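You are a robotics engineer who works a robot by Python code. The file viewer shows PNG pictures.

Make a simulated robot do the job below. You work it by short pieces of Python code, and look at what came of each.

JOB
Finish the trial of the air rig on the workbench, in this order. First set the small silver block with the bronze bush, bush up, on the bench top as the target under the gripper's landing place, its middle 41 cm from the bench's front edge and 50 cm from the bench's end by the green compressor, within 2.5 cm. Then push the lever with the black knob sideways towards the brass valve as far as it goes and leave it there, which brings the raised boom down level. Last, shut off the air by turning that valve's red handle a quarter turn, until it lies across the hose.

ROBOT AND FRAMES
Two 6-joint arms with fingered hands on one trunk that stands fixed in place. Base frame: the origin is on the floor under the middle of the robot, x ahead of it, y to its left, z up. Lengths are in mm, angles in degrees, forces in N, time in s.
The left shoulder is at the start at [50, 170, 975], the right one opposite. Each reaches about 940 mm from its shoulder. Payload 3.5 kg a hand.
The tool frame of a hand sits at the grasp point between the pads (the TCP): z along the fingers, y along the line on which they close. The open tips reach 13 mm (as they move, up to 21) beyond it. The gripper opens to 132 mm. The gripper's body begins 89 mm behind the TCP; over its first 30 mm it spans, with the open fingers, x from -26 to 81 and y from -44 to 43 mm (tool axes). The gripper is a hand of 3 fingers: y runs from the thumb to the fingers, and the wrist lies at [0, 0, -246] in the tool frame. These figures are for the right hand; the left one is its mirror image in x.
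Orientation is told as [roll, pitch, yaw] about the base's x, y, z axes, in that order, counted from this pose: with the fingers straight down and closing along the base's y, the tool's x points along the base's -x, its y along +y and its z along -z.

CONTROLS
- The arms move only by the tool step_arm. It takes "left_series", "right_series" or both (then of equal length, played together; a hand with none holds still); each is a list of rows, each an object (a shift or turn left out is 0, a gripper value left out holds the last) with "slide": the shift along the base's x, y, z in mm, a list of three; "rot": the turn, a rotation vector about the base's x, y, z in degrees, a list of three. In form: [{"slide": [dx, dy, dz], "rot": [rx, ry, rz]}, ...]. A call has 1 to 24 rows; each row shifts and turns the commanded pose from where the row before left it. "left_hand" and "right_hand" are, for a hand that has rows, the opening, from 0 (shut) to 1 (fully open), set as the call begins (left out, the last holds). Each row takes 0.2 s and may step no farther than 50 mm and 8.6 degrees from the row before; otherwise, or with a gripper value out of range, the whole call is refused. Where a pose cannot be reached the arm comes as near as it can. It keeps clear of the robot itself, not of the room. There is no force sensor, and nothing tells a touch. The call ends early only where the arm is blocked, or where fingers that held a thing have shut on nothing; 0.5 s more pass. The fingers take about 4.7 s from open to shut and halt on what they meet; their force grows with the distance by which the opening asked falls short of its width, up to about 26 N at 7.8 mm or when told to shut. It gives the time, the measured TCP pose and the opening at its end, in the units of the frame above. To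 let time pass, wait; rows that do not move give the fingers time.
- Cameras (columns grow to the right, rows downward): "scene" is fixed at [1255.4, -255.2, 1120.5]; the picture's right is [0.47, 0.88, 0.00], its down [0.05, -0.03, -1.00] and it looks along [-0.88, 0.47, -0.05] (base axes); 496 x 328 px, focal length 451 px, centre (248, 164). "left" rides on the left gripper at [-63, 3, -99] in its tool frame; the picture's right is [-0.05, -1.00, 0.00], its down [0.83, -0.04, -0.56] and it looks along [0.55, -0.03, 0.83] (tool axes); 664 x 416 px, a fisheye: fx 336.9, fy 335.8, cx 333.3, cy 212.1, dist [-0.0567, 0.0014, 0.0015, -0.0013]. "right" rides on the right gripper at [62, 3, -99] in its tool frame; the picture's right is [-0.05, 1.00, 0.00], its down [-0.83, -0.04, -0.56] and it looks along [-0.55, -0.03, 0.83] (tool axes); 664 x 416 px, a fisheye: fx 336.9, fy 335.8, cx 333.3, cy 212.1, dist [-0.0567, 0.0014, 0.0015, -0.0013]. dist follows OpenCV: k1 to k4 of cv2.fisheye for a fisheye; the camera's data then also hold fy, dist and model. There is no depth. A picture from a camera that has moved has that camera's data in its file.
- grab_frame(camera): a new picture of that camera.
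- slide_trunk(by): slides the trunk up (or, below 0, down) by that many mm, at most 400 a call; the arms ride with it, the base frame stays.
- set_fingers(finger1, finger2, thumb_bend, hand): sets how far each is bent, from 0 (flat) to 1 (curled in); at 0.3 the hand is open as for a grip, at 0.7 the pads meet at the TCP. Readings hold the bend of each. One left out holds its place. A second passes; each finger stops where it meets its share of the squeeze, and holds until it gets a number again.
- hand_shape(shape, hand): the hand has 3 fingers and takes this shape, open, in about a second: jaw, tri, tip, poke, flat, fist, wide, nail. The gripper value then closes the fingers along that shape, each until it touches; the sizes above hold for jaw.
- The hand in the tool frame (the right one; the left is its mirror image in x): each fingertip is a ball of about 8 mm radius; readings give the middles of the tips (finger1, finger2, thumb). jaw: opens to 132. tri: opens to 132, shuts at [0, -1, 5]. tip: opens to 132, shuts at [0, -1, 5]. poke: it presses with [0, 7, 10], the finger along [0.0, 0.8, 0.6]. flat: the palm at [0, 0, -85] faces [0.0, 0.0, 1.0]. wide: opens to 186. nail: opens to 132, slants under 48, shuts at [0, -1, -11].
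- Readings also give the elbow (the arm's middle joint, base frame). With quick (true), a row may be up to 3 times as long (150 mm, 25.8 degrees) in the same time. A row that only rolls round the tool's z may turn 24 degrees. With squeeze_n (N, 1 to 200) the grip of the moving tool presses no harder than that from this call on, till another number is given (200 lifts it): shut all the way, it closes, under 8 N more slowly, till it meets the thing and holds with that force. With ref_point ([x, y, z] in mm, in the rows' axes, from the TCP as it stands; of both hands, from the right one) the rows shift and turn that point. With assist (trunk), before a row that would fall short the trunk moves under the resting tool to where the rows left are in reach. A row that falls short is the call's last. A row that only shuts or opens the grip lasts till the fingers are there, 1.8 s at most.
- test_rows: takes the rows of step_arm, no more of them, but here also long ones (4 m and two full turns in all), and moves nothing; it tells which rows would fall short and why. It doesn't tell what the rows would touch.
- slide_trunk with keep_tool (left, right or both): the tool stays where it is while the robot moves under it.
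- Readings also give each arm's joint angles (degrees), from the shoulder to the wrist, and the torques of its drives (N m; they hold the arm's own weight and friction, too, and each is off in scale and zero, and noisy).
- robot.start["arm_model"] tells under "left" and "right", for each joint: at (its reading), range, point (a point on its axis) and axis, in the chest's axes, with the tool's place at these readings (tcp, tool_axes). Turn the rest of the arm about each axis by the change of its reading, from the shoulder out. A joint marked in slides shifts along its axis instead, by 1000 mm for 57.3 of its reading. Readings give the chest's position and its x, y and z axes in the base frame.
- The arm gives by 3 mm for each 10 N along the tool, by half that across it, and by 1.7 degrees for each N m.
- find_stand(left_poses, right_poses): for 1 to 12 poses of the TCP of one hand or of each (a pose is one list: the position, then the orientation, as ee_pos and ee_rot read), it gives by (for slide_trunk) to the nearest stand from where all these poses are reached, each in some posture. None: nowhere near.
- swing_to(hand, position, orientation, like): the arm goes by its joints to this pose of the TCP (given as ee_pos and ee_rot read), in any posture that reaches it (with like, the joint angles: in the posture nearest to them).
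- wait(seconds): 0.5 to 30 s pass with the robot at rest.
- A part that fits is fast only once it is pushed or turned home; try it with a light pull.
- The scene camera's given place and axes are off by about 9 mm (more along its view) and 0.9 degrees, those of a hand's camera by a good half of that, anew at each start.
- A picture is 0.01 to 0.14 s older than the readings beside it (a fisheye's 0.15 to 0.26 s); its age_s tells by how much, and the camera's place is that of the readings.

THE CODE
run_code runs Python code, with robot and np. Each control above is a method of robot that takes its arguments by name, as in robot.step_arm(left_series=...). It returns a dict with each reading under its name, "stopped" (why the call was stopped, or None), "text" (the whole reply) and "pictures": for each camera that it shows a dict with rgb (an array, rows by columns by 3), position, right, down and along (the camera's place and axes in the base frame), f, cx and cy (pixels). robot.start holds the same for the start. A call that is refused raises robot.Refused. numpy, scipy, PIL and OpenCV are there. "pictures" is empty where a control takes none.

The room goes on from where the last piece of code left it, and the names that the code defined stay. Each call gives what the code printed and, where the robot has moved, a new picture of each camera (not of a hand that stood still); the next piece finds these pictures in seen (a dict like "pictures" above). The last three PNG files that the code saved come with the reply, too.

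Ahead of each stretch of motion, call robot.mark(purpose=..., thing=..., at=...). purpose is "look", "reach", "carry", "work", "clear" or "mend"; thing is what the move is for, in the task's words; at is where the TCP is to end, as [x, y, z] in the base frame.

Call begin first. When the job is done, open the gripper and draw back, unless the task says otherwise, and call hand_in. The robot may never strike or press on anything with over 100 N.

Request:
begin()

```text
The code runs in /workdir/runs/start0.
time_s: 0.0
left_ee_pos: [429.1, 73.4, 506.8]
left_ee_rot: [0.0, -0.1, 0.0]
left_grip_width: 132.0
left_shape: jaw
left_bend: [0.3, 0.3, 0.3]
left_fingertips: [[-12.2, 73.8, 5.1], [11.8, 73.5, 5.6], [0.1, -74.8, 4.5]]
left_joint angles: [-14.3, 60.5, 0.0, 1.7, 0.0, -60.5, 104.3]
left_joint torques: [1.35, 8.17, -0.67, -11.45, 0.19, 0.19, 0.1]
left_elbow: [340.9, 94.1, 804.0]
right_ee_pos: [441.7, -169.6, 892.6]
right_ee_rot: [0.0, 0.0, 0.0]
right_grip_width: 132.2
right_shape: jaw
right_bend: [0.3, 0.3, 0.3]
right_fingertips: [[12.1, 74.0, 4.8], [-12.0, 73.9, 5.1], [0.2, -75.5, 3.7]]
right_joint angles: [0.0, 112.9, 0.0, 0.2, 0.0, -112.9, -90.0]
right_joint torques: [0.36, 8.96, -1.46, 9.12, 0.03, 0.08, 0.01]
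right_elbow: [348.7, -172.5, 1103.0]
trunk travel left (down, up): [-460.0, 250.0]
chest position: [-0.2, 0.3, 975.1]
chest axes: [[1.0, 0.0, 0.0001], [0.0, 1.0, 0.0001], [-0.0001, -0.0001, 1.0]]
at 0 s; pictures: scene, right, left
```

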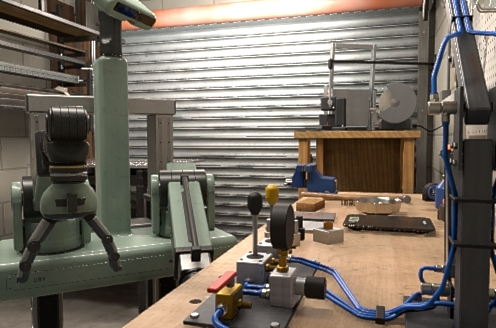

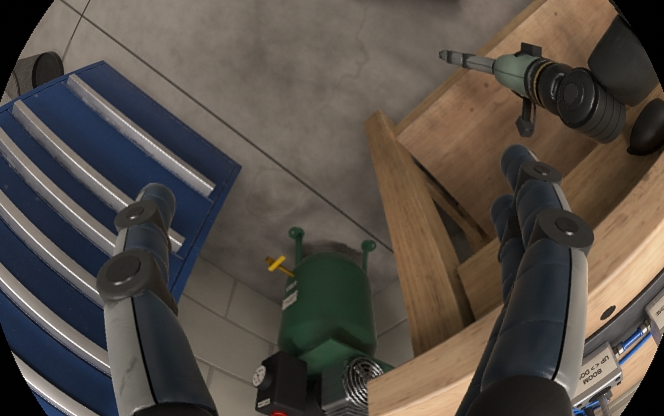

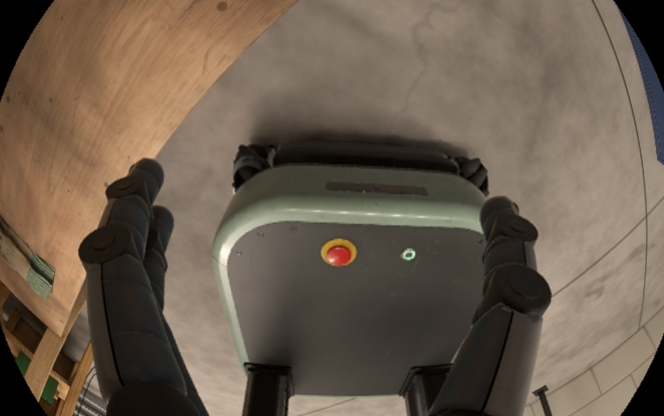

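```python
from PIL import Image
import json
S=robot.start
print(S.keys())
for k,p in S['pictures'].items():
    print(k,{a:(b if a!='rgb' else b.shape) for a,b in p.items()})
    im=Image.fromarray(p['rgb']); 
    f=3 if k=='scene' else 2
    im.resize((im.width*f,im.height*f),Image.LANCZOS).save(f'{k}0.png')
print(json.dumps(S['arm_model'],default=str))
```

```text
dict_keys(['stopped', 'text', 'time_s', 'left_ee_pos', 'left_ee_rot', 'left_grip_width', 'left_shape', 'left_bend', 'left_fingertips', 'left_joint angles', 'left_joint torques', 'left_elbow', 'right_ee_pos', 'right_ee_rot', 'right_grip_width', 'right_shape', 'right_bend', 'right_fingertips', 'right_joint angles', 'right_joint torques', 'right_elbow', 'trunk travel left (down, up)', 'chest position', 'chest axes', 'pictures', 'arm_model'])
scene {'position': array([1255.4, -255.2, 1120.5]), 'right': array([0.4739, 0.8806, 0.    ]), 'down': array([ 0.0478, -0.0257, -0.9985]), 'along': array([-0.8793,  0.4732, -0.0543]), 'f': 450.6, 'cx': 248.0, 'cy': 164.0, 'age_s': 0.073, 'rgb': (328, 496, 3)}
right {'position': array([ 378.6, -166. ,  992.6]), 'right': array([5.140e-02, 9.986e-01, 6.000e-04]), 'down': array([ 0.8308, -0.0431,  0.5548]), 'along': array([ 0.5542, -0.028 , -0.8319]), 'f': 336.9, 'cx': 333.3, 'cy': 212.1, 'fy': 335.8, 'dist': array([-0.0567,  0.0014,  0.0015, -0.0013]), 'model': 'fisheye', 'age_s': 0.207, 'rgb': (416, 664, 3)}
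left {'position': array([491. ,  77.3, 605.9]), 'right': array([ 0.054 , -0.9986, -0.0013]), 'down': array([-0.8301, -0.0456,  0.5557]), 'along': array([-0.555 , -0.029 , -0.8313]), 'f': 336.9, 'cx': 333.3, 'cy': 212.1, 'fy': 335.8, 'dist': array([-0.0567,  0.0014,  0.0015, -0.0013]), 'model': 'fisheye', 'age_s': 0.187, 'rgb': (416, 664, 3)}
{"left": {"at": [-14.32, 60.46, 0.01, 1.66, 0.0, -60.46, 104.32], "range": [[-107.0, 107.0], [38.0, 138.0], [0.0, 0.0], [0.0, 16.0], [-164.0, 164.0], [-115.0, 115.0], [-172.0, 172.0]], "point": [[50.1, 170.1, -129.3], [50.1, 170.1, 0.7], [303.0, 105.5, -147.2], [344.3, 95.0, -171.4], [344.3, 95.0, -171.4], [428.6, 73.5, -220.7], [428.5, 73.4, -285.7]], "axis": [[0.0001, 0.0001, 1.0], [-0.2474, -0.9689, 0.0001], [0.0, 0.0, 0.0], [0.843, -0.2153, -0.493], [-0.843, 0.2153, 0.493], [-0.2474, -0.9689, 0.0001], [0.0, 0.0001, 1.0]], "slides": [false, false, false, true, false, false, false], "tcp": [428.5, 73.4, -467.0], "tool_axes": [[-1.0, 0.0001, 0.0], [0.0001, 1.0, -0.0001], [0.0, -0.0001, -1.0]]}, "right": {"at": [0.0, 112.93, 0.0, 0.23, 0.0, -112.92, -90.0], "range": [[-107.0, 107.0], [38.0, 138.0], [0.0, 0.0], [0.0, 16.0], [-164.0, 164.0], [-115.0, 115.0], [-172.0, 172.0]], "point": [[50.1, -169.9, -129.3], [50.1, -169.9, 0.7], [326.4, -169.9, 117.5], [348.5, -169.9, 126.9], [348.5, -169.9, 126.9], [440.6, -169.9, 165.8], [440.6, -169.9, 100.8]], "axis": [[-0.0001, -0.0001, -1.0], [0.0, -1.0, 0.0001], [0.0, 0.0, 0.0], [0.921, 0.0, 0.3894], [0.921, 0.0, 0.3894], [0.0, -1.0, 0.0001], [0.0, -0.0001, -1.0]], "slides": [false, false, false, true, false, false, false], "tcp": [440.6, -169.9, -80.5], "tool_axes": [[-1.0, 0.0001, 0.0], [0.0001, 1.0, -0.0001], [0.0, -0.0001, -1.0]]}}
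at 0 s; pictures: scene0.png, right0.png, left0.png
```

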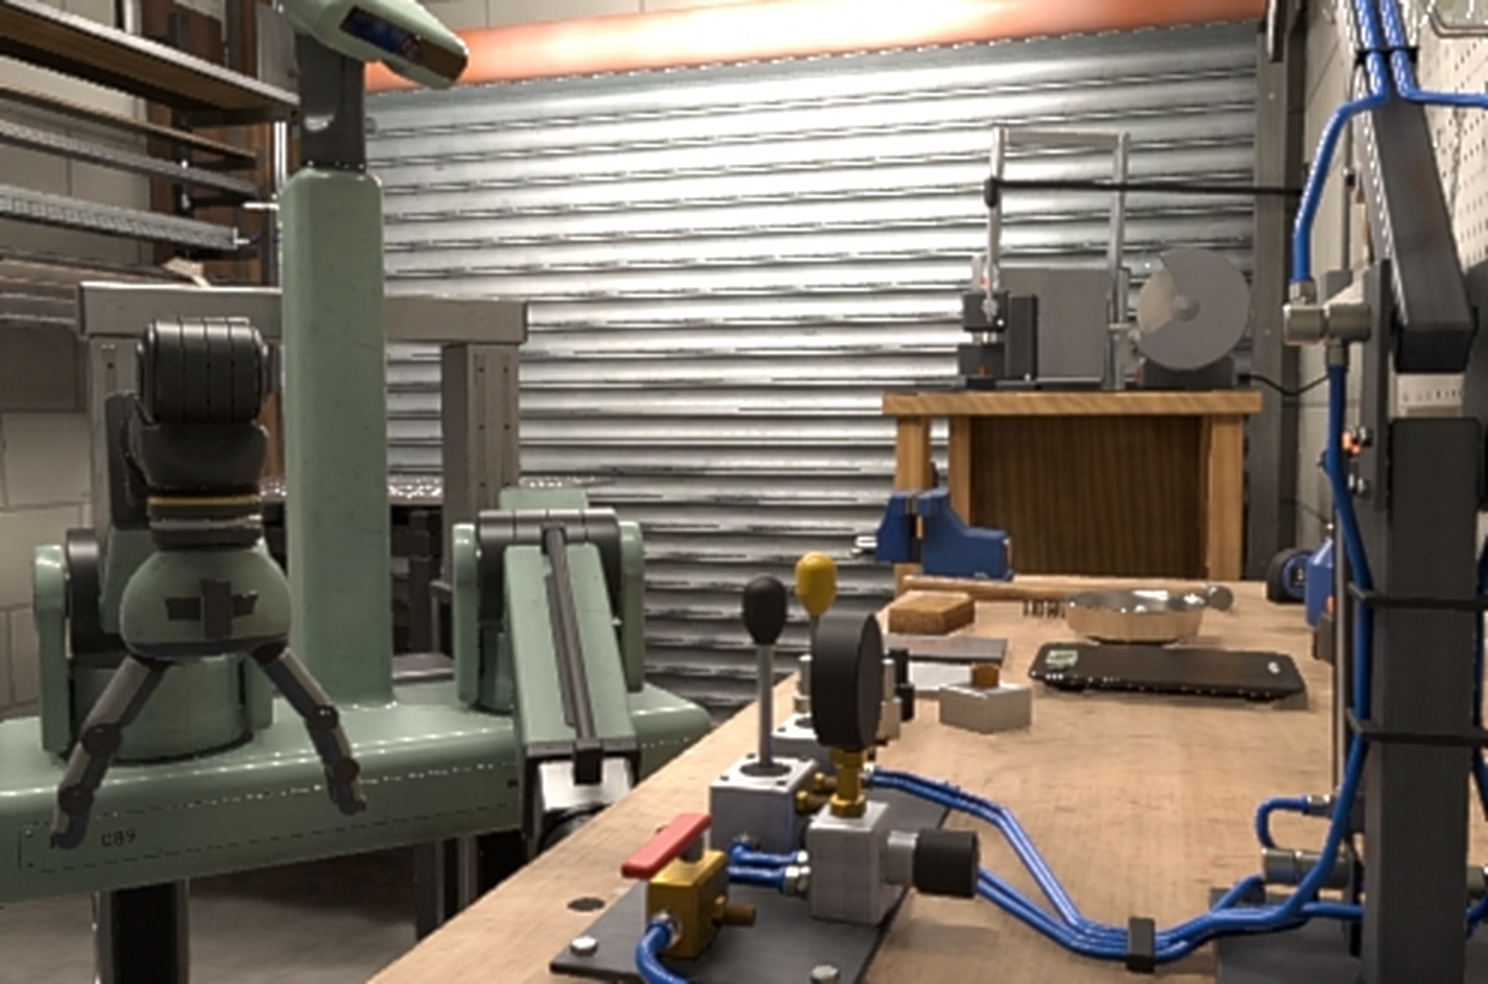

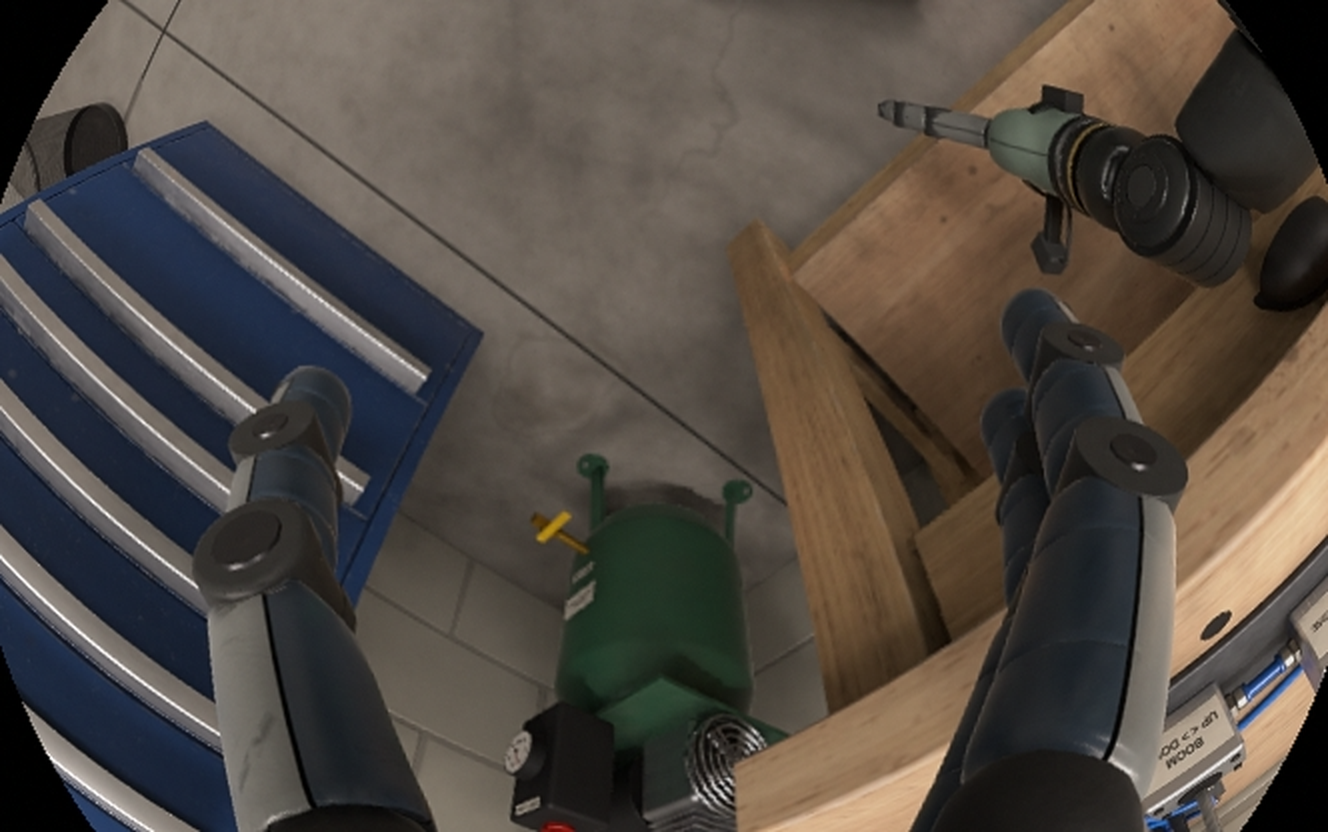

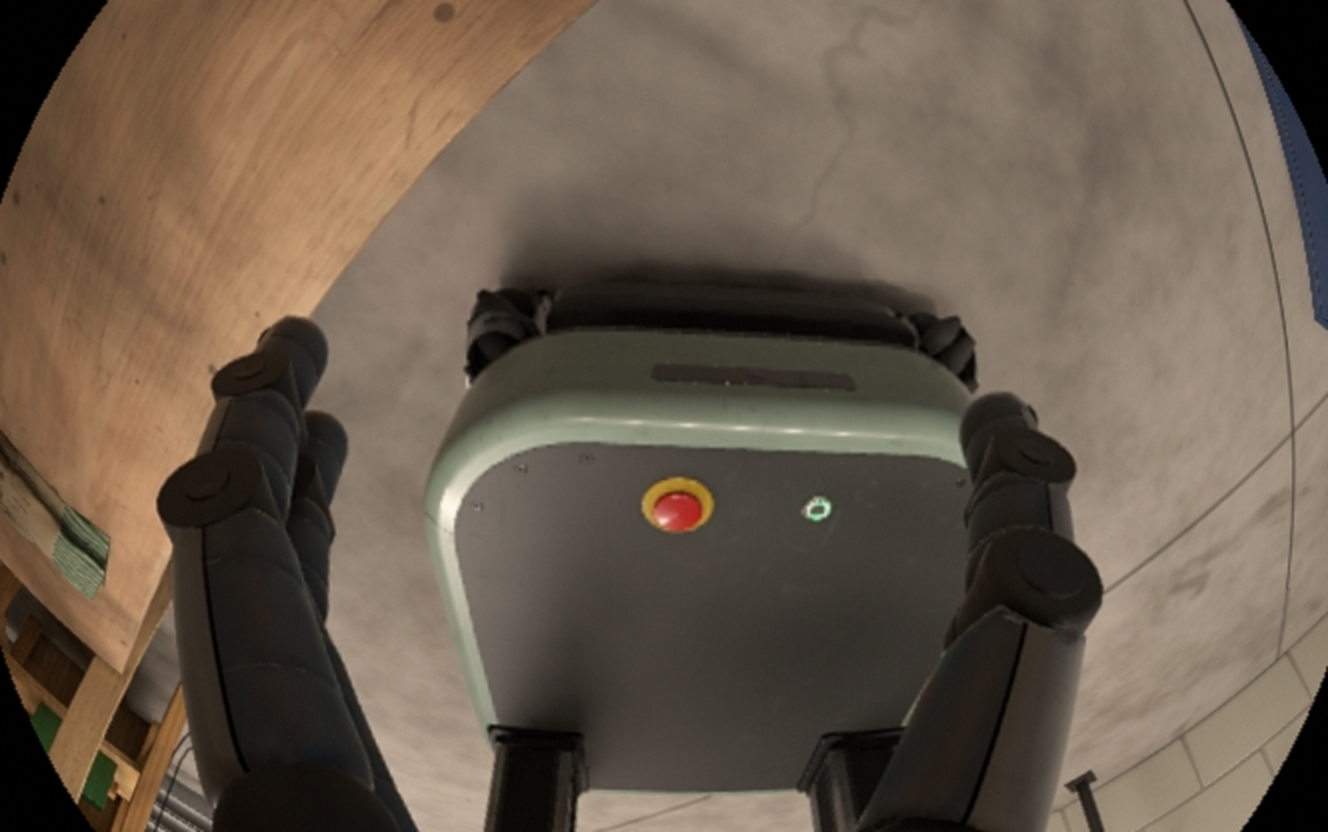

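```python
import cv2
from scipy.spatial.transform import Rotation as Rot
def ray(p,u,v):
    if p.get('model')=='fisheye':
        x=(u-p['cx'])/p['f']; y=(v-p['cy'])/p['fy']; td=np.hypot(x,y); k=p['dist']; t=td
        for _ in range(30):
            f=t*(1+k[0]*t**2+k[1]*t**4+k[2]*t**6+k[3]*t**8)-td
            d=1+3*k[0]*t**2+5*k[1]*t**4+7*k[2]*t**6+9*k[3]*t**8
            t-=f/d
        s=np.sin(t)/max(td,1e-9); c=np.array([x*s,y*s,np.cos(t)])
    else:
        c=np.array([(u-p['cx'])/p['f'],(v-p['cy'])/p['f'],1.0])
    d=c[0]*p['right']+c[1]*p['down']+c[2]*p['along']
    return d/np.linalg.norm(d)
def proj(p,X):
    X=np.asarray(X,float); d=X-p['position']
    x=d@p['right']; y=d@p['down']; z=d@p['along']
    if p.get('model')=='fisheye':
        r=np.hypot(x,y); t=np.arctan2(r,z); k=p['dist']
        td=t*(1+k[0]*t**2+k[1]*t**4+k[2]*t**6+k[3]*t**8)
        td=np.where(t>1.45,10,td)
        return np.stack([p['cx']+p['f']*td*x/np.maximum(r,1e-9),p['cy']+p['fy']*td*y/np.maximum(r,1e-9)],-1)
    return np.stack([p['cx']+p['f']*x/z,p['cy']+p['f']*y/z],-1)
def onz(p,u,v,z):
    d=ray(p,u,v); return p['position']+d*(z-p['position'][2])/d[2]
def tri(obs):
    A=np.zeros((3,3));b=np.zeros(3)
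    for p,u,v in obs:
        d=ray(p,u,v);M=np.eye(3)-np.outer(d,d);A+=M;b+=M@p['position']
    X=np.linalg.solve(A,b)
    return X,[np.round(proj(p,X)-[u,v],1) for p,u,v in obs]
from PIL import ImageDraw
def crop(p,u0,v0,u1,v1,f,name,step=10,gamma=1.0):
    a=p['rgb'][v0:v1,u0:u1]
    if gamma!=1: a=(255*(a/255.)**gamma).astype(np.uint8)
    im=Image.fromarray(a).resize(((u1-u0)*f,(v1-v0)*f),Image.BICUBIC)
    d=ImageDraw.Draw(im)
    for u in range((u0+step-1)//step*step,u1,step):
        x=(u-u0+.5)*f; d.line([x,0,x,8],fill=(0,255,0)); d.text((x+2,8),str(u),fill=(0,255,0))
    for v in range((v0+step-1)//step*step,v1,step):
        y=(v-v0+.5)*f; d.line([0,y,8,y],fill=(0,255,0)); d.text((10,y-4),str(v),fill=(0,255,0))
    for u in range((u0+step-1)//step*step,u1,step):
        for v in range((v0+step-1)//step*step,v1,step):
            x=(u-u0+.5)*f;y=(v-v0+.5)*f; d.ellipse([x-1,y-1,x+1,y+1],fill=(0,255,0))
    im.save(name)
P0=S['pictures']
# average several scene frames to reduce grain
fr=[robot.grab_frame(camera='scene')['pictures']['scene'] for _ in range(6)]
SC=dict(fr[0]); SC['rgb']=np.mean([f['rgb'] for f in fr],0).astype(np.uint8)
crop(SC,110,170,370,328,6,'a.png')
crop(P0['right'],340,230,664,416,4,'b.png',20)
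crop(SC,330,0,496,328,4,'c.png',20)
```

```text
at 0 s; pictures: a.png, b.png, c.png
```

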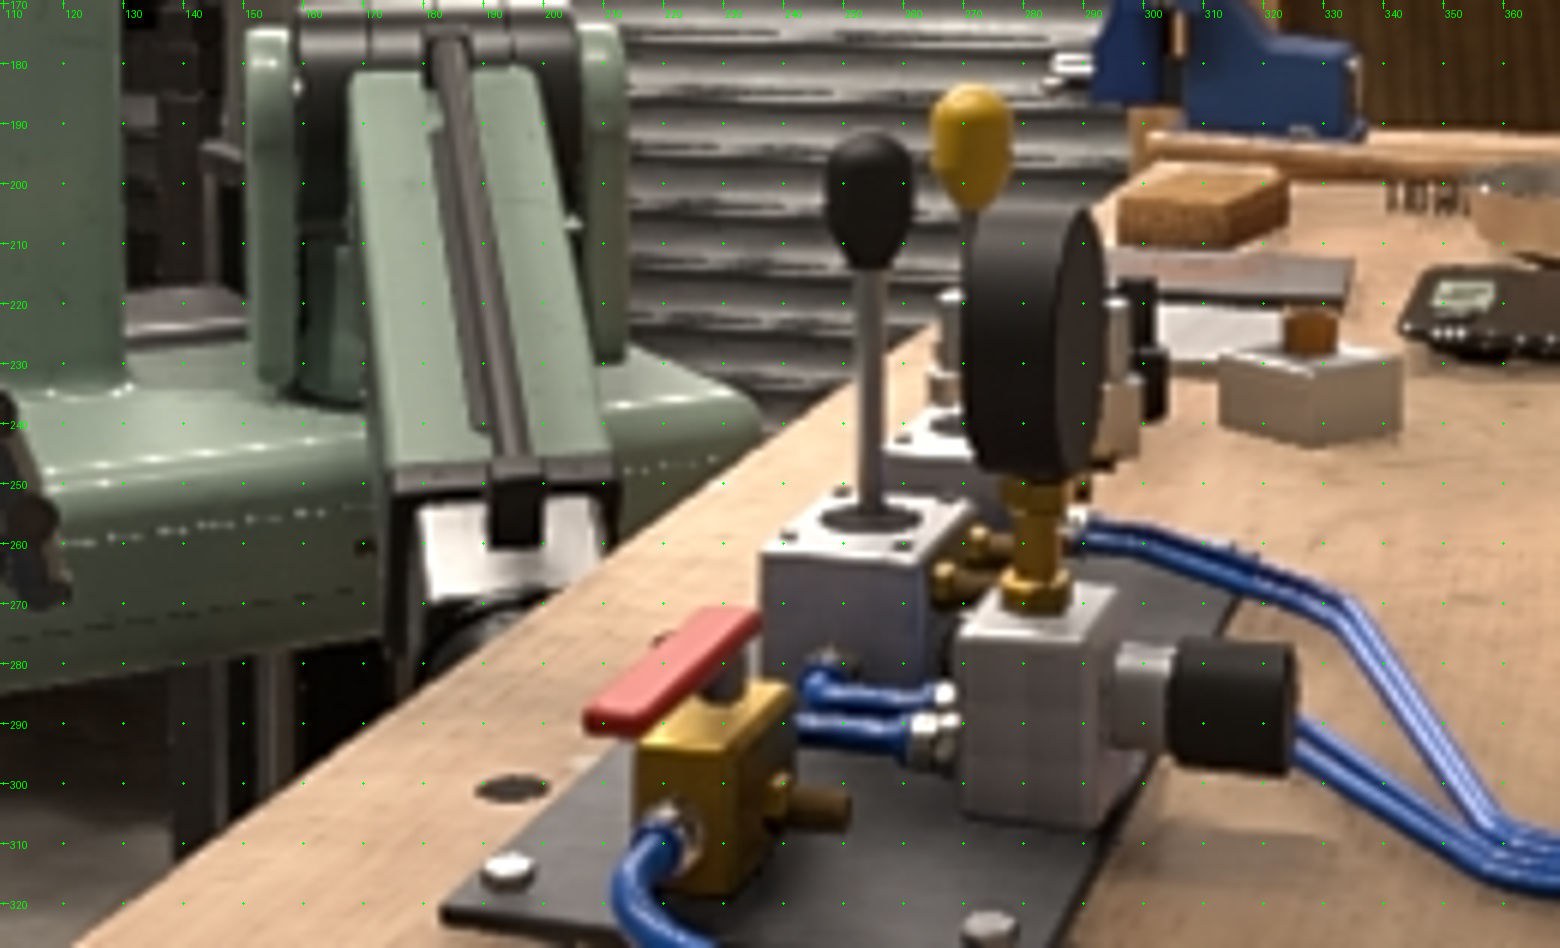

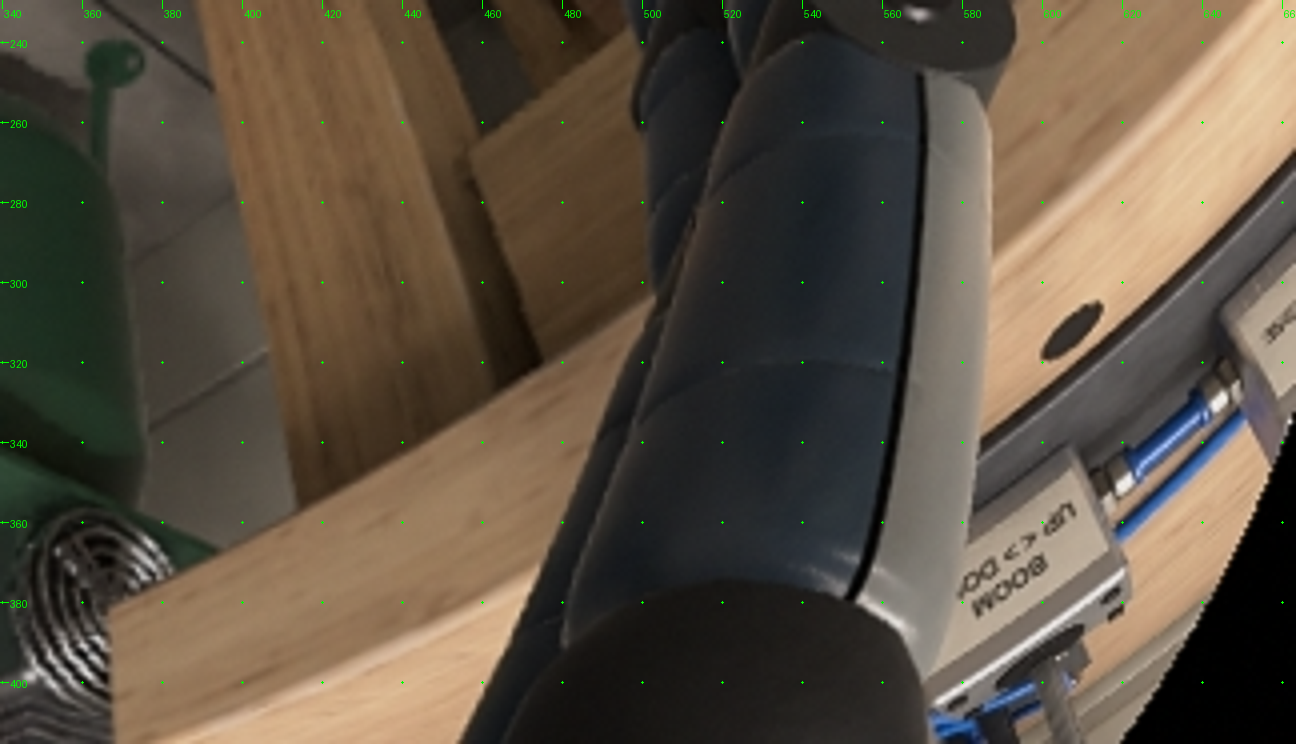

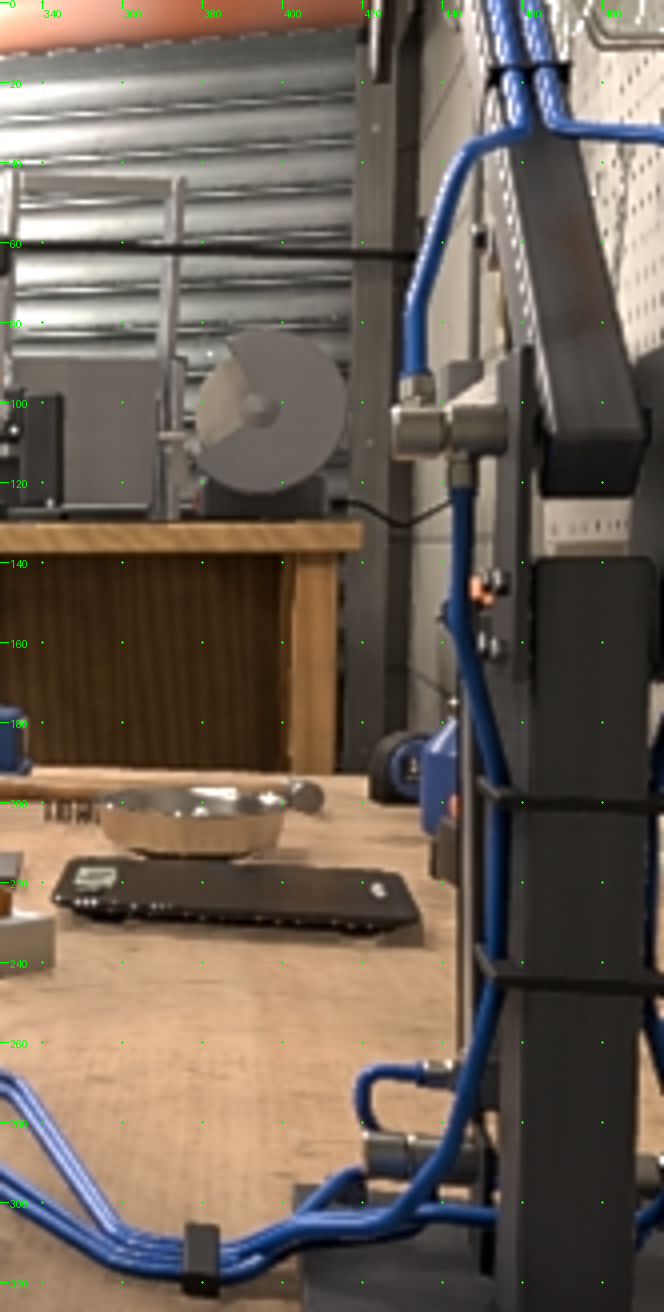

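```python
np.set_printoptions(precision=1,suppress=True)
R0=P0['right']
def plane(p,pts):
    D=np.array([ray(p,*q) for q in pts]); u,s,vt=np.linalg.svd(D); n=vt[-1]; return n,n@p['position'],D@n
n1,d1,e1=plane(R0,[(380,414),(468,374),(590,294),(655,232)])
n2,d2,e2=plane(SC,[(122,327),(237,242),(300,197)])
print(e1*1000,e2*1000)
dv=np.cross(n1,n2);dv/=np.linalg.norm(dv);print(dv*1000)
for x in (300,500,700):
    print(np.linalg.solve([n1,n2,[1,0,0]],[d1,d2,x]))
print(tri([(R0,607.5,312),(SC,195,301)]))
print(tri([(R0,607.5,312),(SC,223,276.5)]))
print('lever base',tri([(R0,601,394),(SC,254.5,256)]))
for z in (840,850,860,870):
    print(z,[onz(R0,*q,z) for q in [(368.5,418.5),(380,414),(468,374),(590,294),(655,232)]])
    print('  ',[onz(SC,*q,z) for q in [(122,327),(237,242),(300,197)]])
    print('  block',[onz(SC,*q,z) for q in [(313,240),(328,244),(343,241)]])
```

```text
[-1.3  1.6  0.3 -0.7] [ 0.4 -1.1  0.7]
[ 706.2 -708.    -9.5]
[300.  245.5 882.2]
[500.   45.  879.5]
[ 700.  -155.5  876.8]
(array([557.5,  29.7, 868.7]), [array([-19.3, -11.2]), array([  5.8, -12.4])])
(array([570.2,  62.6, 882.7]), [array([4.2, 3.1]), array([-1.4,  3.2])])
lever base (array([646.7,  82.7, 934.2]), [array([2.2, 2.4]), array([-0.7,  2.7])])
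840 [array([ 796.7, -142.9,  840. ]), array([ 781.9, -129.2,  840. ]), array([692.7, -40.2, 840. ]), array([588. ,  70.7, 840. ]), array([520.1, 142.8, 840. ])]
   [array([ 584. , -108.3,  840. ]), array([165.5, 297.1, 840. ]), array([-552.1, 1006. ,  840. ])]
  block [array([244.2, 495.3, 840. ]), array([302.5, 501.8, 840. ]), array([293.6, 561. , 840. ])]
850 [array([ 769.3, -144.4,  850. ]), array([ 755.5, -131.6,  850. ]), array([672.2, -48.4, 850. ]), array([574.3,  55.2, 850. ]), array([510.8, 122.5, 850. ])]
   [array([ 607.9, -113.5,  850. ]), array([204.3, 277.4, 850. ]), array([-487.7,  961. ,  850. ])]
  block [array([280.2, 468.6, 850. ]), array([336.5, 474.8, 850. ]), array([327.9, 531.9, 850. ])]
860 [array([ 741.9, -145.9,  860. ]), array([ 729.1, -134. ,  860. ]), array([651.6, -56.7, 860. ]), array([560.6,  39.7, 860. ]), array([501.6, 102.3, 860. ])]
   [array([ 631.9, -118.7,  860. ]), array([243.2, 257.7, 860. ]), array([-423.2,  916.1,  860. ])]
  block [array([316.3, 441.8, 860. ]), array([370.5, 447.8, 860. ]), array([362.2, 502.8, 860. ])]
870 [array([ 714.5, -147.4,  870. ]), array([ 702.6, -136.5,  870. ]), array([631. , -64.9, 870. ]), array([546.8,  24.2, 870. ]), array([492.3,  82.1, 870. ])]
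   [array([ 655.8, -124. ,  870. ]), array([282., 238., 870.]), array([-358.8,  871.1,  870. ])]
  block [array([352.3, 415. , 870. ]), array([404.4, 420.9, 870. ]), array([396.5, 473.7, 870. ])]
at 0 s; pictures: none, as the robot has not moved
```

```python
print('cabinet floor',[onz(R0,*q,0) for q in [(240,167),(104,62)]])
print('cabinet vertical edge', [onz(R0,172,295,z) for z in (300,400,500,600)])
print('leg',[onz(R0,*q,0) for q in [(365,123),(378,111)]])
L0=P0['left']
print('base',[onz(L0,*q,z) for z in (250,300) for q in [(350,210),(225,235)]])
for nm,q,z in [('yellowbase',(271,240),934),('blackbase',(254.5,256),934),('valve',(228,316),886),('reg',(283,306),886),('plate',(183,322),884),('plate',(320,263),884),('postplate',(404,296),886)]:
    print(nm,onz(SC,*q,z))
RB=np.diag([-1.,1,-1])
def Rm(rpy): return Rot.from_euler('xyz',rpy,degrees=True).as_matrix()@RB
def rpy(R): return Rot.from_matrix(R@RB).as_euler('xyz',degrees=True)
last=S
def pose(h,r=None):
    r=r or last; return np.array(r[h+'_ee_pos'],float),Rm(r[h+'_ee_rot'])
def torows(ps,Rs):
    return [{'slide':[float(x) for x in ps[i+1]-ps[i]],'rot':[float(x) for x in Rot.from_matrix(Rs[i+1]@Rs[i].T).as_rotvec(degrees=True)]} for i in range(len(ps)-1)]
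from scipy.interpolate import PchipInterpolator
def ease(n,a=0.25):
    t=(np.arange(n)+.5)/n; v=np.minimum(1,np.minimum(t,1-t)/a+0.15); s=np.r_[0,np.cumsum(v)]; return s/s[-1]
def path(h,wps,n,start=None):
    """wps: list of (pos,rpy); smooth path through them"""
    p0,e0=start if start else (np.array(last[h+'_ee_pos'],float),np.array(last[h+'_ee_rot'],float))
    Pp=[np.array(p0,float)]+[np.array(w[0],float) for w in wps]; E=[np.array(e0,float)]+[np.array(w[1],float) for w in wps]
    E[0][2]+=360*round((E[1][2]-E[0][2])/360)
    d=[max(np.linalg.norm(Pp[i+1]-Pp[i])/50,np.linalg.norm(E[i+1]-E[i])/8.6,1e-3) for i in range(len(wps))]
    k=np.r_[0,np.cumsum(d)];k/=k[-1]; s=ease(n)
    ps=PchipInterpolator(k,np.array(Pp))(s); es=PchipInterpolator(k,np.array(E))(s)
    Rs=[Rm(e) for e in es]; rows=torows(ps,Rs)
    print(h,'max step',max(np.linalg.norm(r['slide']) for r in rows).round(1),max(np.linalg.norm(r['rot']) for r in rows).round(1))
    return rows,ps,Rs
def show(r):
    for k in ['stopped','time_s','left_ee_pos','left_ee_rot','left_grip_width','left_joint angles','left_joint torques','right_ee_pos','right_ee_rot','right_grip_width','right_joint angles','right_joint torques','chest position']:
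        print(k,r.get(k))
lr,lp,lR=path('left',[([395,15,520],[0,0,-35]),([390,-15,560],[0,0,-110])],18)
rr,rp,rR=path('right',[([530,-260,915],[0,-25,60])],18)
for p,R in zip(lp[::2],lR[::2]):
    w=p-246*R[:,2]; cam=p+R@[-85,0,-100]; f=p+R@[0,70,0]
    print(p,'r',np.linalg.norm(w-[50,170,975]).round(), [round((542-q[0]-q[1])*.707) for q in (w,cam,f)])
print(rp[-1]-246*rR[-1][:,2])
print(robot.test_rows(left_series=lr,right_series=rr)['text'])
```

```text
cabinet floor [array([ 840.8, -503.5,    0. ]), array([ 368.8, -964.6,    0. ])]
cabinet vertical edge [array([1154.7, -761. ,  300. ]), array([1042.6, -675.1,  400. ]), array([ 930.6, -589.2,  500. ]), array([ 818.5, -503.3,  600. ])]
leg [array([713.2, -84.5,   0. ]), array([674.5, -43.7,   0. ])]
base [array([257.8,  43.9, 250. ]), array([206.6, 213.6, 250. ]), array([290.5,  48.6, 300. ]), array([246.6, 194.5, 300. ])]
yellowbase [546.1 175.1 934. ]
blackbase [632.2  92.  934. ]
valve [725.3  -0.1 886. ]
reg [729.5  83.9 886. ]
plate [711. -58. 884.]
plate [570.1 270.4 884. ]
postplate [781.2 265.8 886. ]
left max step 15.8 7.5
right max step 8.7 4.4
[429.1  73.4 506.8] r 450.0 [28, -32, -22]
[421.9  61.8 508.7] r 445.0 [41, -13, -13]
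[406.9  37.8 513. ] r 437.0 [69, 30, 7]
[395.5  16.9 519. ] r 432.0 [92, 73, 23]
[393.4   6.7 525.6] r 431.0 [100, 104, 30]
[391.9  -1.8 532.9] r 430.0 [107, 133, 41]
[390.9  -8.5 540.7] r 428.0 [113, 158, 54]
[390.3 -13.  549.1] r 426.0 [116, 179, 69]
[390.  -14.8 556.5] r 424.0 [118, 191, 82]
[390. -15. 560.] r 422.0 [118, 195, 88]
[ 478. -350. 1138.]
every row is in reach
left fingertips at the last pose, as now bent (base frame): [[455.0, -52.0, 556.0], [463.0, -29.0, 556.0], [319.0, 11.0, 557.0]]
right fingertips at the last pose, as now bent (base frame): [[461.0, -231.0, 907.0], [472.0, -212.0, 917.0], [595.0, -296.0, 913.0]]
at 0 s; pictures: scene
```

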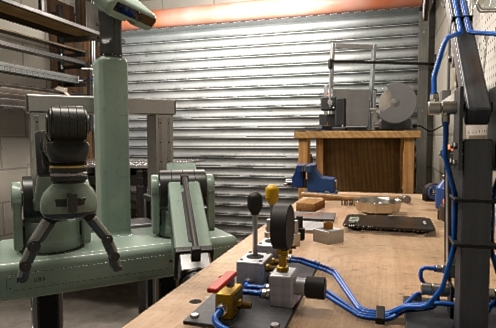

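```python
lr,lp,lR=path('left',[([405,15,518],[0,0,-30]),([375,-50,540],[0,0,-83])],14)
rr,rp,rR=path('right',[([545,-265,915],[0,-33,68])],14)
for p,R in zip(lp[::2],lR[::2]):
    w=p-246*R[:,2]; cam=p+R@[-85,0,-100]; f=p+R@[0,80,0]
    print(p,'r',np.linalg.norm(w-[50,170,975]).round(), [round((542-q[0]-q[1])*.707) for q in (w,cam,f)])
t=robot.test_rows(left_series=lr,right_series=rr)['text'];print(t)
if 'every row is in reach' in t:
    robot.mark(purpose='reach',thing='small silver block with the bronze bush',at=[375,-50,540])
    last=robot.step_arm(left_series=lr,right_series=rr); show(last)
```

```text
left max step 15.5 7.2
right max step 12.4 6.6
[429.1  73.4 506.8] r 450.0 [28, -32, -29]
[423.6  59.7 509.1] r 447.0 [42, -12, -21]
[412.4  32.5 514.1] r 443.0 [69, 32, -4]
[402.1   8.5 519.7] r 440.0 [93, 77, 14]
[392.9 -12.4 525.5] r 438.0 [114, 120, 34]
[384.5 -30.7 531.5] r 437.0 [133, 160, 57]
[377.8 -44.7 537.2] r 436.0 [148, 192, 80]
[375. -50. 540.] r 436.0 [153, 206, 90]
right hand would fall short: row 4 (row 4: joint 3 at its end (1 is at the shoulder); short by 11.0 mm and 7.0 degrees; another posture of the arm reaches the last pose; with assist the robot looks for a place from which the rows are in reach)
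left fingertips at the last pose, as now bent (base frame): [[449.0, -53.0, 536.0], [446.0, -29.0, 536.0], [300.0, -59.0, 537.0]]
right fingertips at the last pose, as now bent (base frame): [[472.0, -244.0, 906.0], [480.0, -226.0, 919.0], [614.0, -291.0, 914.0]]
at 0 s; pictures: scene
```

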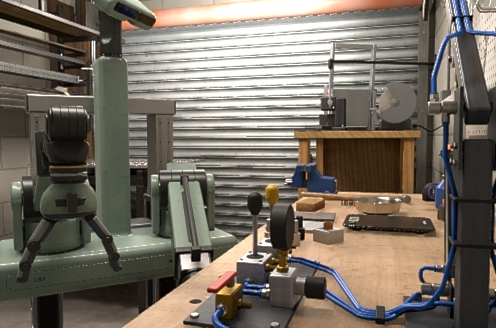

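```python
def chk(h,ps,Rs,cz=None):
    cz=cz or last['chest position'][2]
    sh=np.array([50,170 if h=='left' else -170,cz]); out=[]
    for p,R in zip(ps,Rs):
        w=p-246*R[:,2]; d=w-sh; r=np.linalg.norm(d)
        out.append((r,np.degrees(np.arcsin(d[2]/r)),np.degrees(np.arccos(d@R[:,2]/r))))
    o=np.array(out); print(h,'r',o[:,0].min().round(),o[:,0].max().round(),'elev',o[:,1].min().round(),o[:,1].max().round(),'wrist bend',o[:,2].min().round(),o[:,2].max().round())
rr,rp,rR=path('right',[([510,-205,897],[0,-13,30]),([550,-265,915],[0,-33,68])],14)
chk('right',rp,rR);chk('left',lp,lR)
t=robot.test_rows(left_series=lr,right_series=rr)['text'];print(t)
if 'every row is in reach' in t:
    robot.mark(purpose='reach',thing='small silver block with the bronze bush',at=[375,-50,540])
    last=robot.step_arm(left_series=lr,right_series=rr); show(last)
```

```text
right max step 16.3 6.6
right r 424.0 521.0 elev 16.0 23.0 wrist bend 99.0 113.0
left r 436.0 450.0 elev -30.0 -26.0 wrist bend 60.0 64.0
every row is in reach
left fingertips at the last pose, as now bent (base frame): [[449.0, -53.0, 536.0], [446.0, -29.0, 536.0], [300.0, -59.0, 537.0]]
right fingertips at the last pose, as now bent (base frame): [[477.0, -244.0, 906.0], [485.0, -226.0, 919.0], [619.0, -291.0, 913.0]]
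stopped None
time_s 4.2
left_ee_pos [374.6, -50.9, 539.5]
left_ee_rot [-0.4, 0.1, -83.2]
left_grip_width 132.0
left_joint angles [-34.1, 64.4, 0.0, 0.9, 0.2, -64.7, 40.9]
left_joint torques [1.16, 8.5, -0.45, -9.9, 0.22, 0.2, 0.03]
right_ee_pos [548.4, -262.0, 915.8]
right_ee_rot [0.3, -32.3, 66.3]
right_grip_width 132.2
right_joint angles [25.4, 106.8, 0.0, 5.6, 33.5, -105.4, -172.3]
right_joint torques [0.23, 11.98, -1.31, 7.27, 0.56, 0.15, 0.05]
chest position [-0.2, 0.0, 975.1]
at 4 s; pictures: scene, right, left
```

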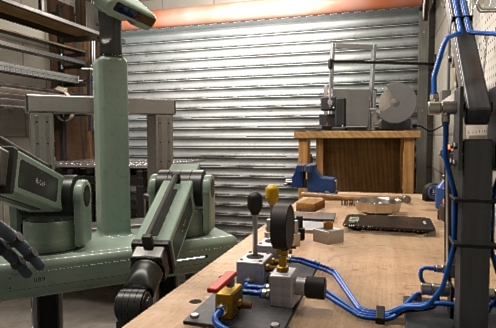

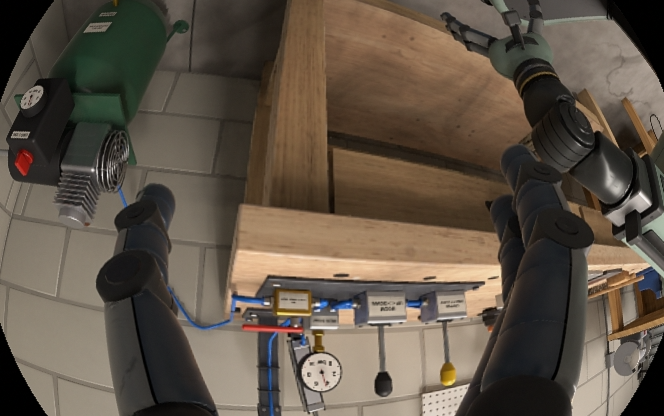

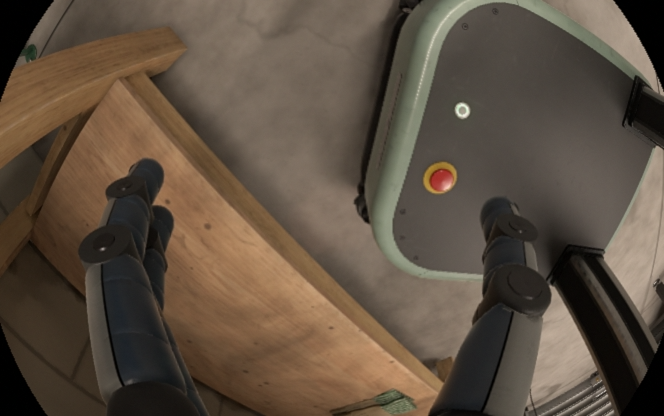

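```python
def grab(c,n=3):
    fr=[robot.grab_frame(camera=c)['pictures'][c] for _ in range(n)]
    p=dict(fr[-1]); p['rgb']=np.mean([f['rgb'] for f in fr],0).astype(np.uint8); return p
R1=grab('right'); L1=grab('left'); SC1=grab('scene'); st1=last
robot.mark(purpose='reach',thing='small silver block with the bronze bush',at=[375,-50,760])
last=robot.slide_trunk(by=220); show(last)
R2=grab('right'); L2=grab('left'); SC2=grab('scene'); st2=last
crop(R1,210,190,520,416,5,'a.png')
Image.fromarray(R2['rgb'][::-1,::-1]).resize((1328,832),Image.LANCZOS).save('b.png')
```

```text
stopped None
time_s 7.2
left_ee_pos [373.7, -50.0, 759.7]
left_ee_rot [-0.4, 0.1, -83.2]
left_grip_width 132.0
left_joint angles [-34.1, 64.6, 0.0, 0.9, 0.2, -64.9, 40.9]
left_joint torques [1.33, 8.87, -0.66, -10.28, 0.15, 0.07, 0.06]
right_ee_pos [549.1, -263.3, 1135.5]
right_ee_rot [0.3, -32.3, 66.3]
right_grip_width 132.2
right_joint angles [25.5, 107.0, 0.0, 5.6, 33.6, -105.6, -172.2]
right_joint torques [0.65, 12.13, -1.49, 7.27, 0.59, 0.06, 0.05]
chest position [-0.3, -0.1, 1192.8]
at 7 s; pictures: scene, right, left, a.png, b.png
```

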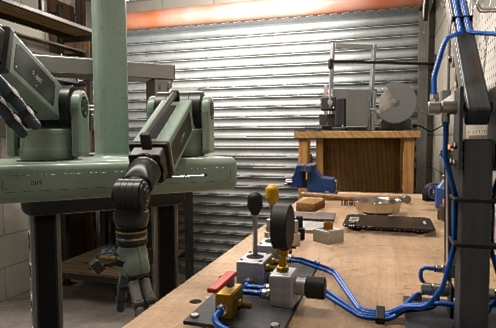

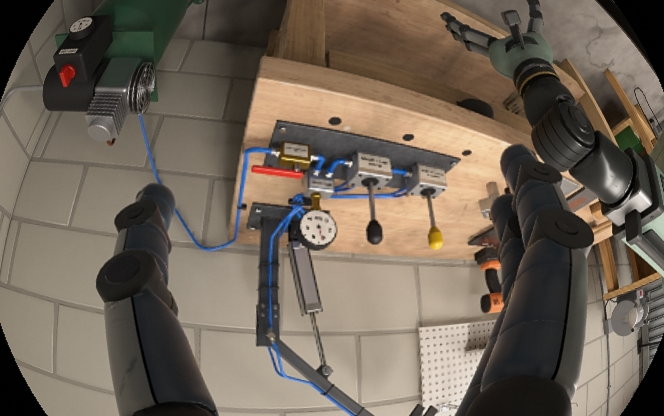

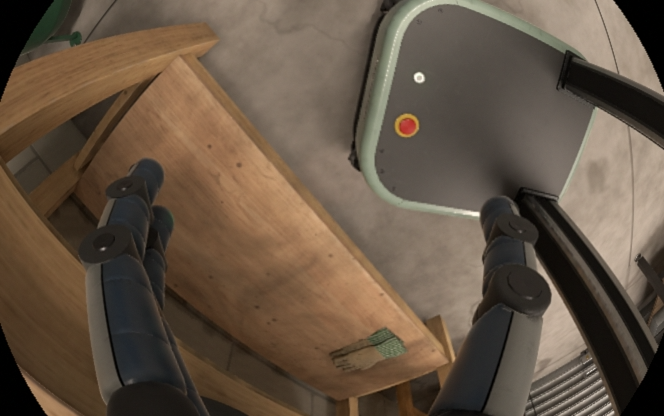

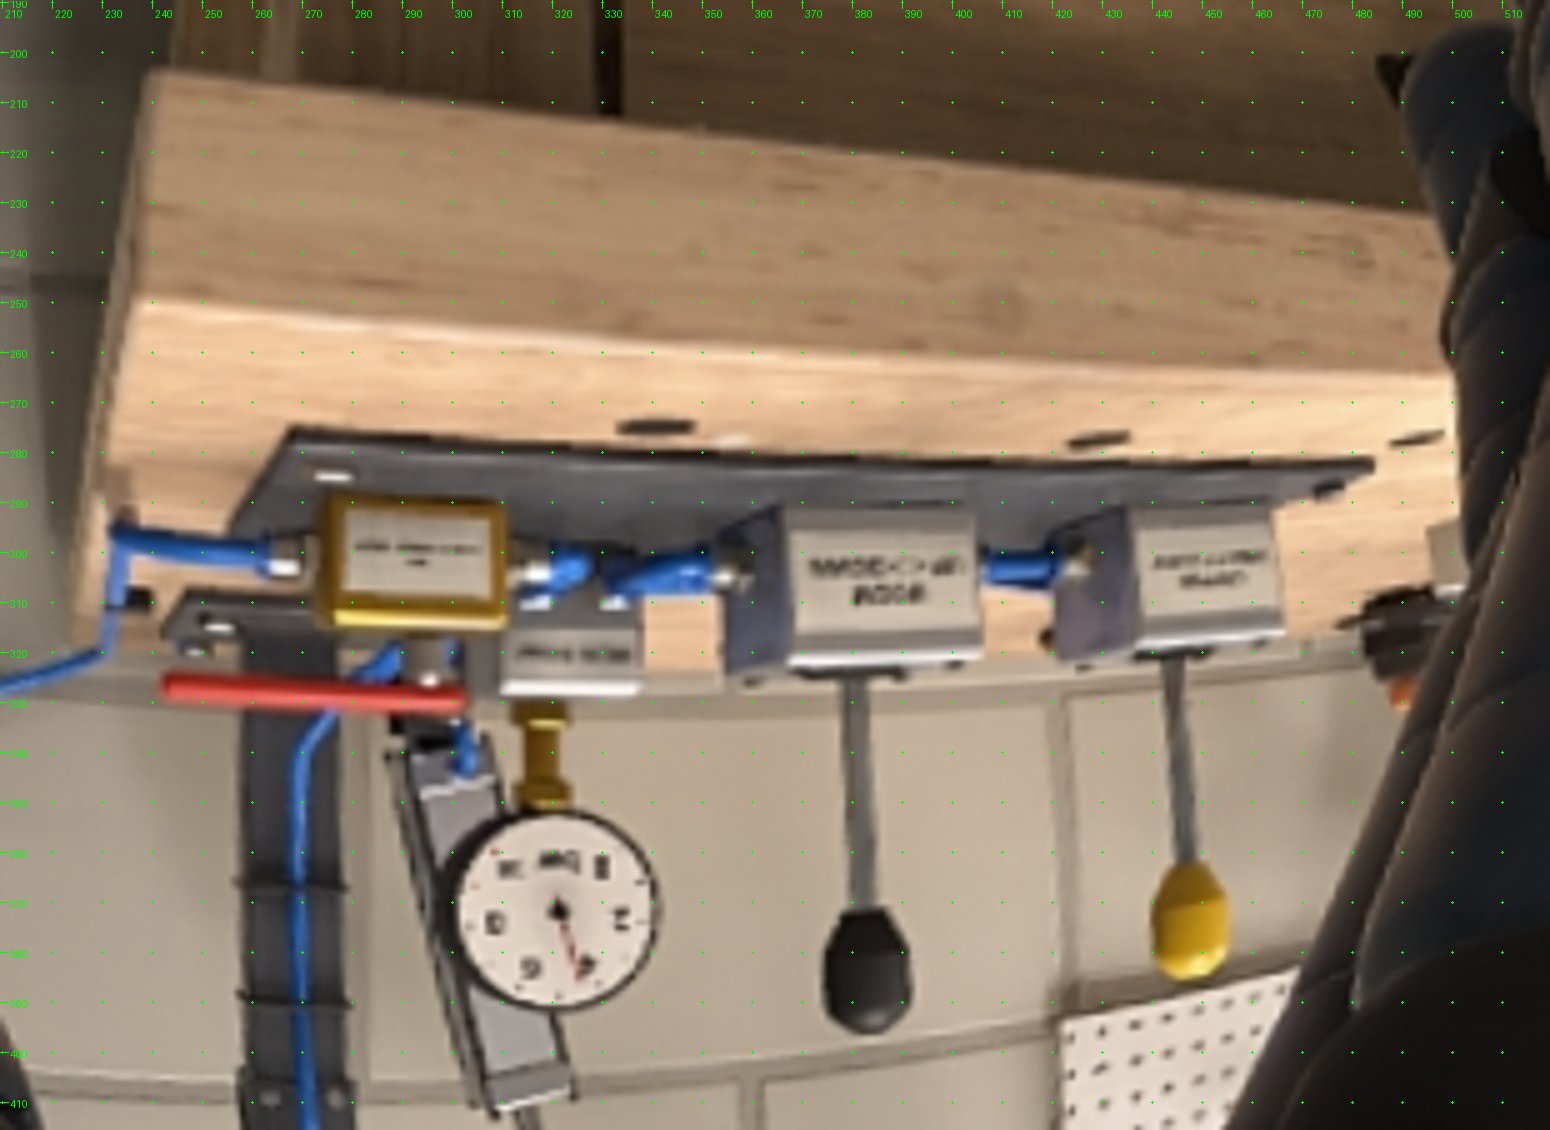

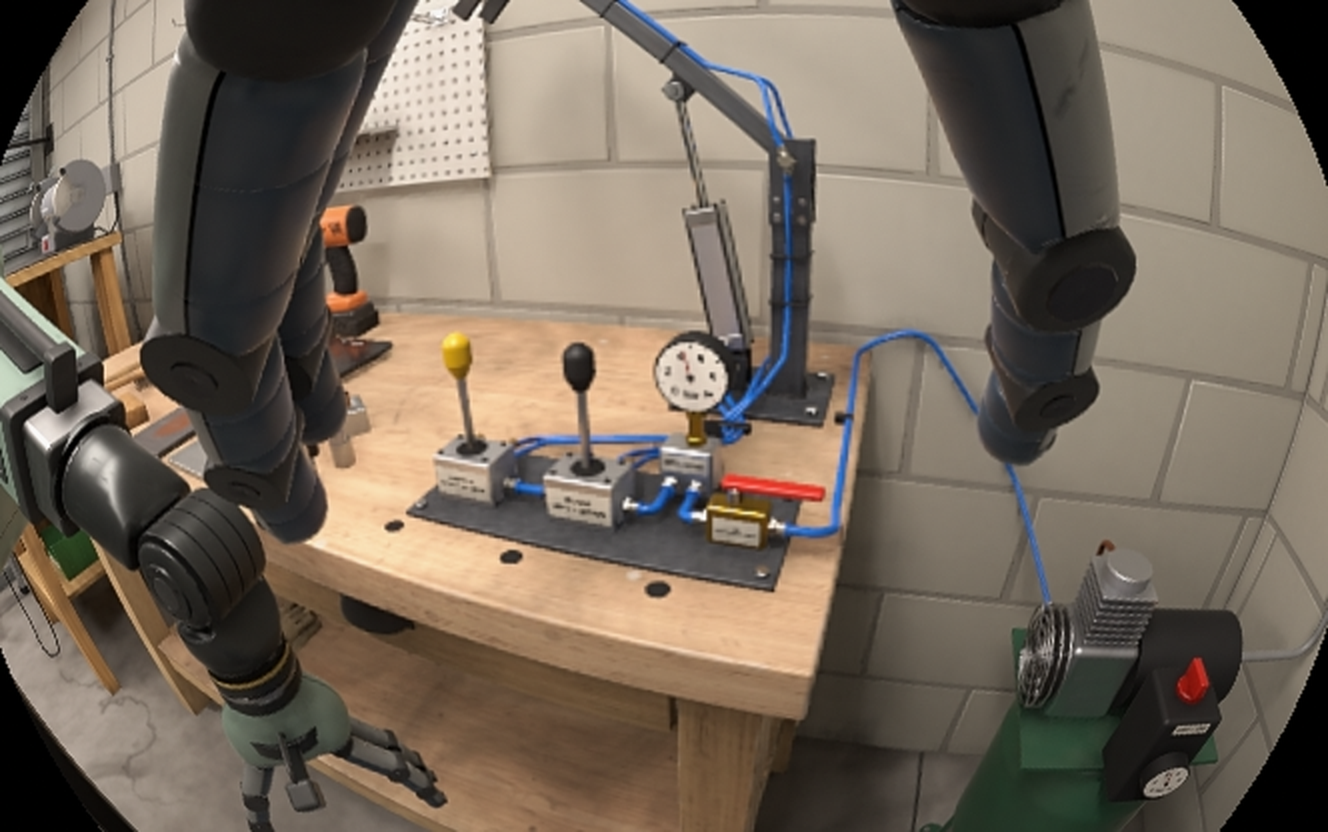

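```python
crop(R2,215,45,405,200,8,'a.png')
crop(R2,350,110,540,265,8,'b.png')
crop(R2,215,185,515,416,5,'c.png')
```

```text
at 7 s; pictures: a.png, b.png, c.png
```

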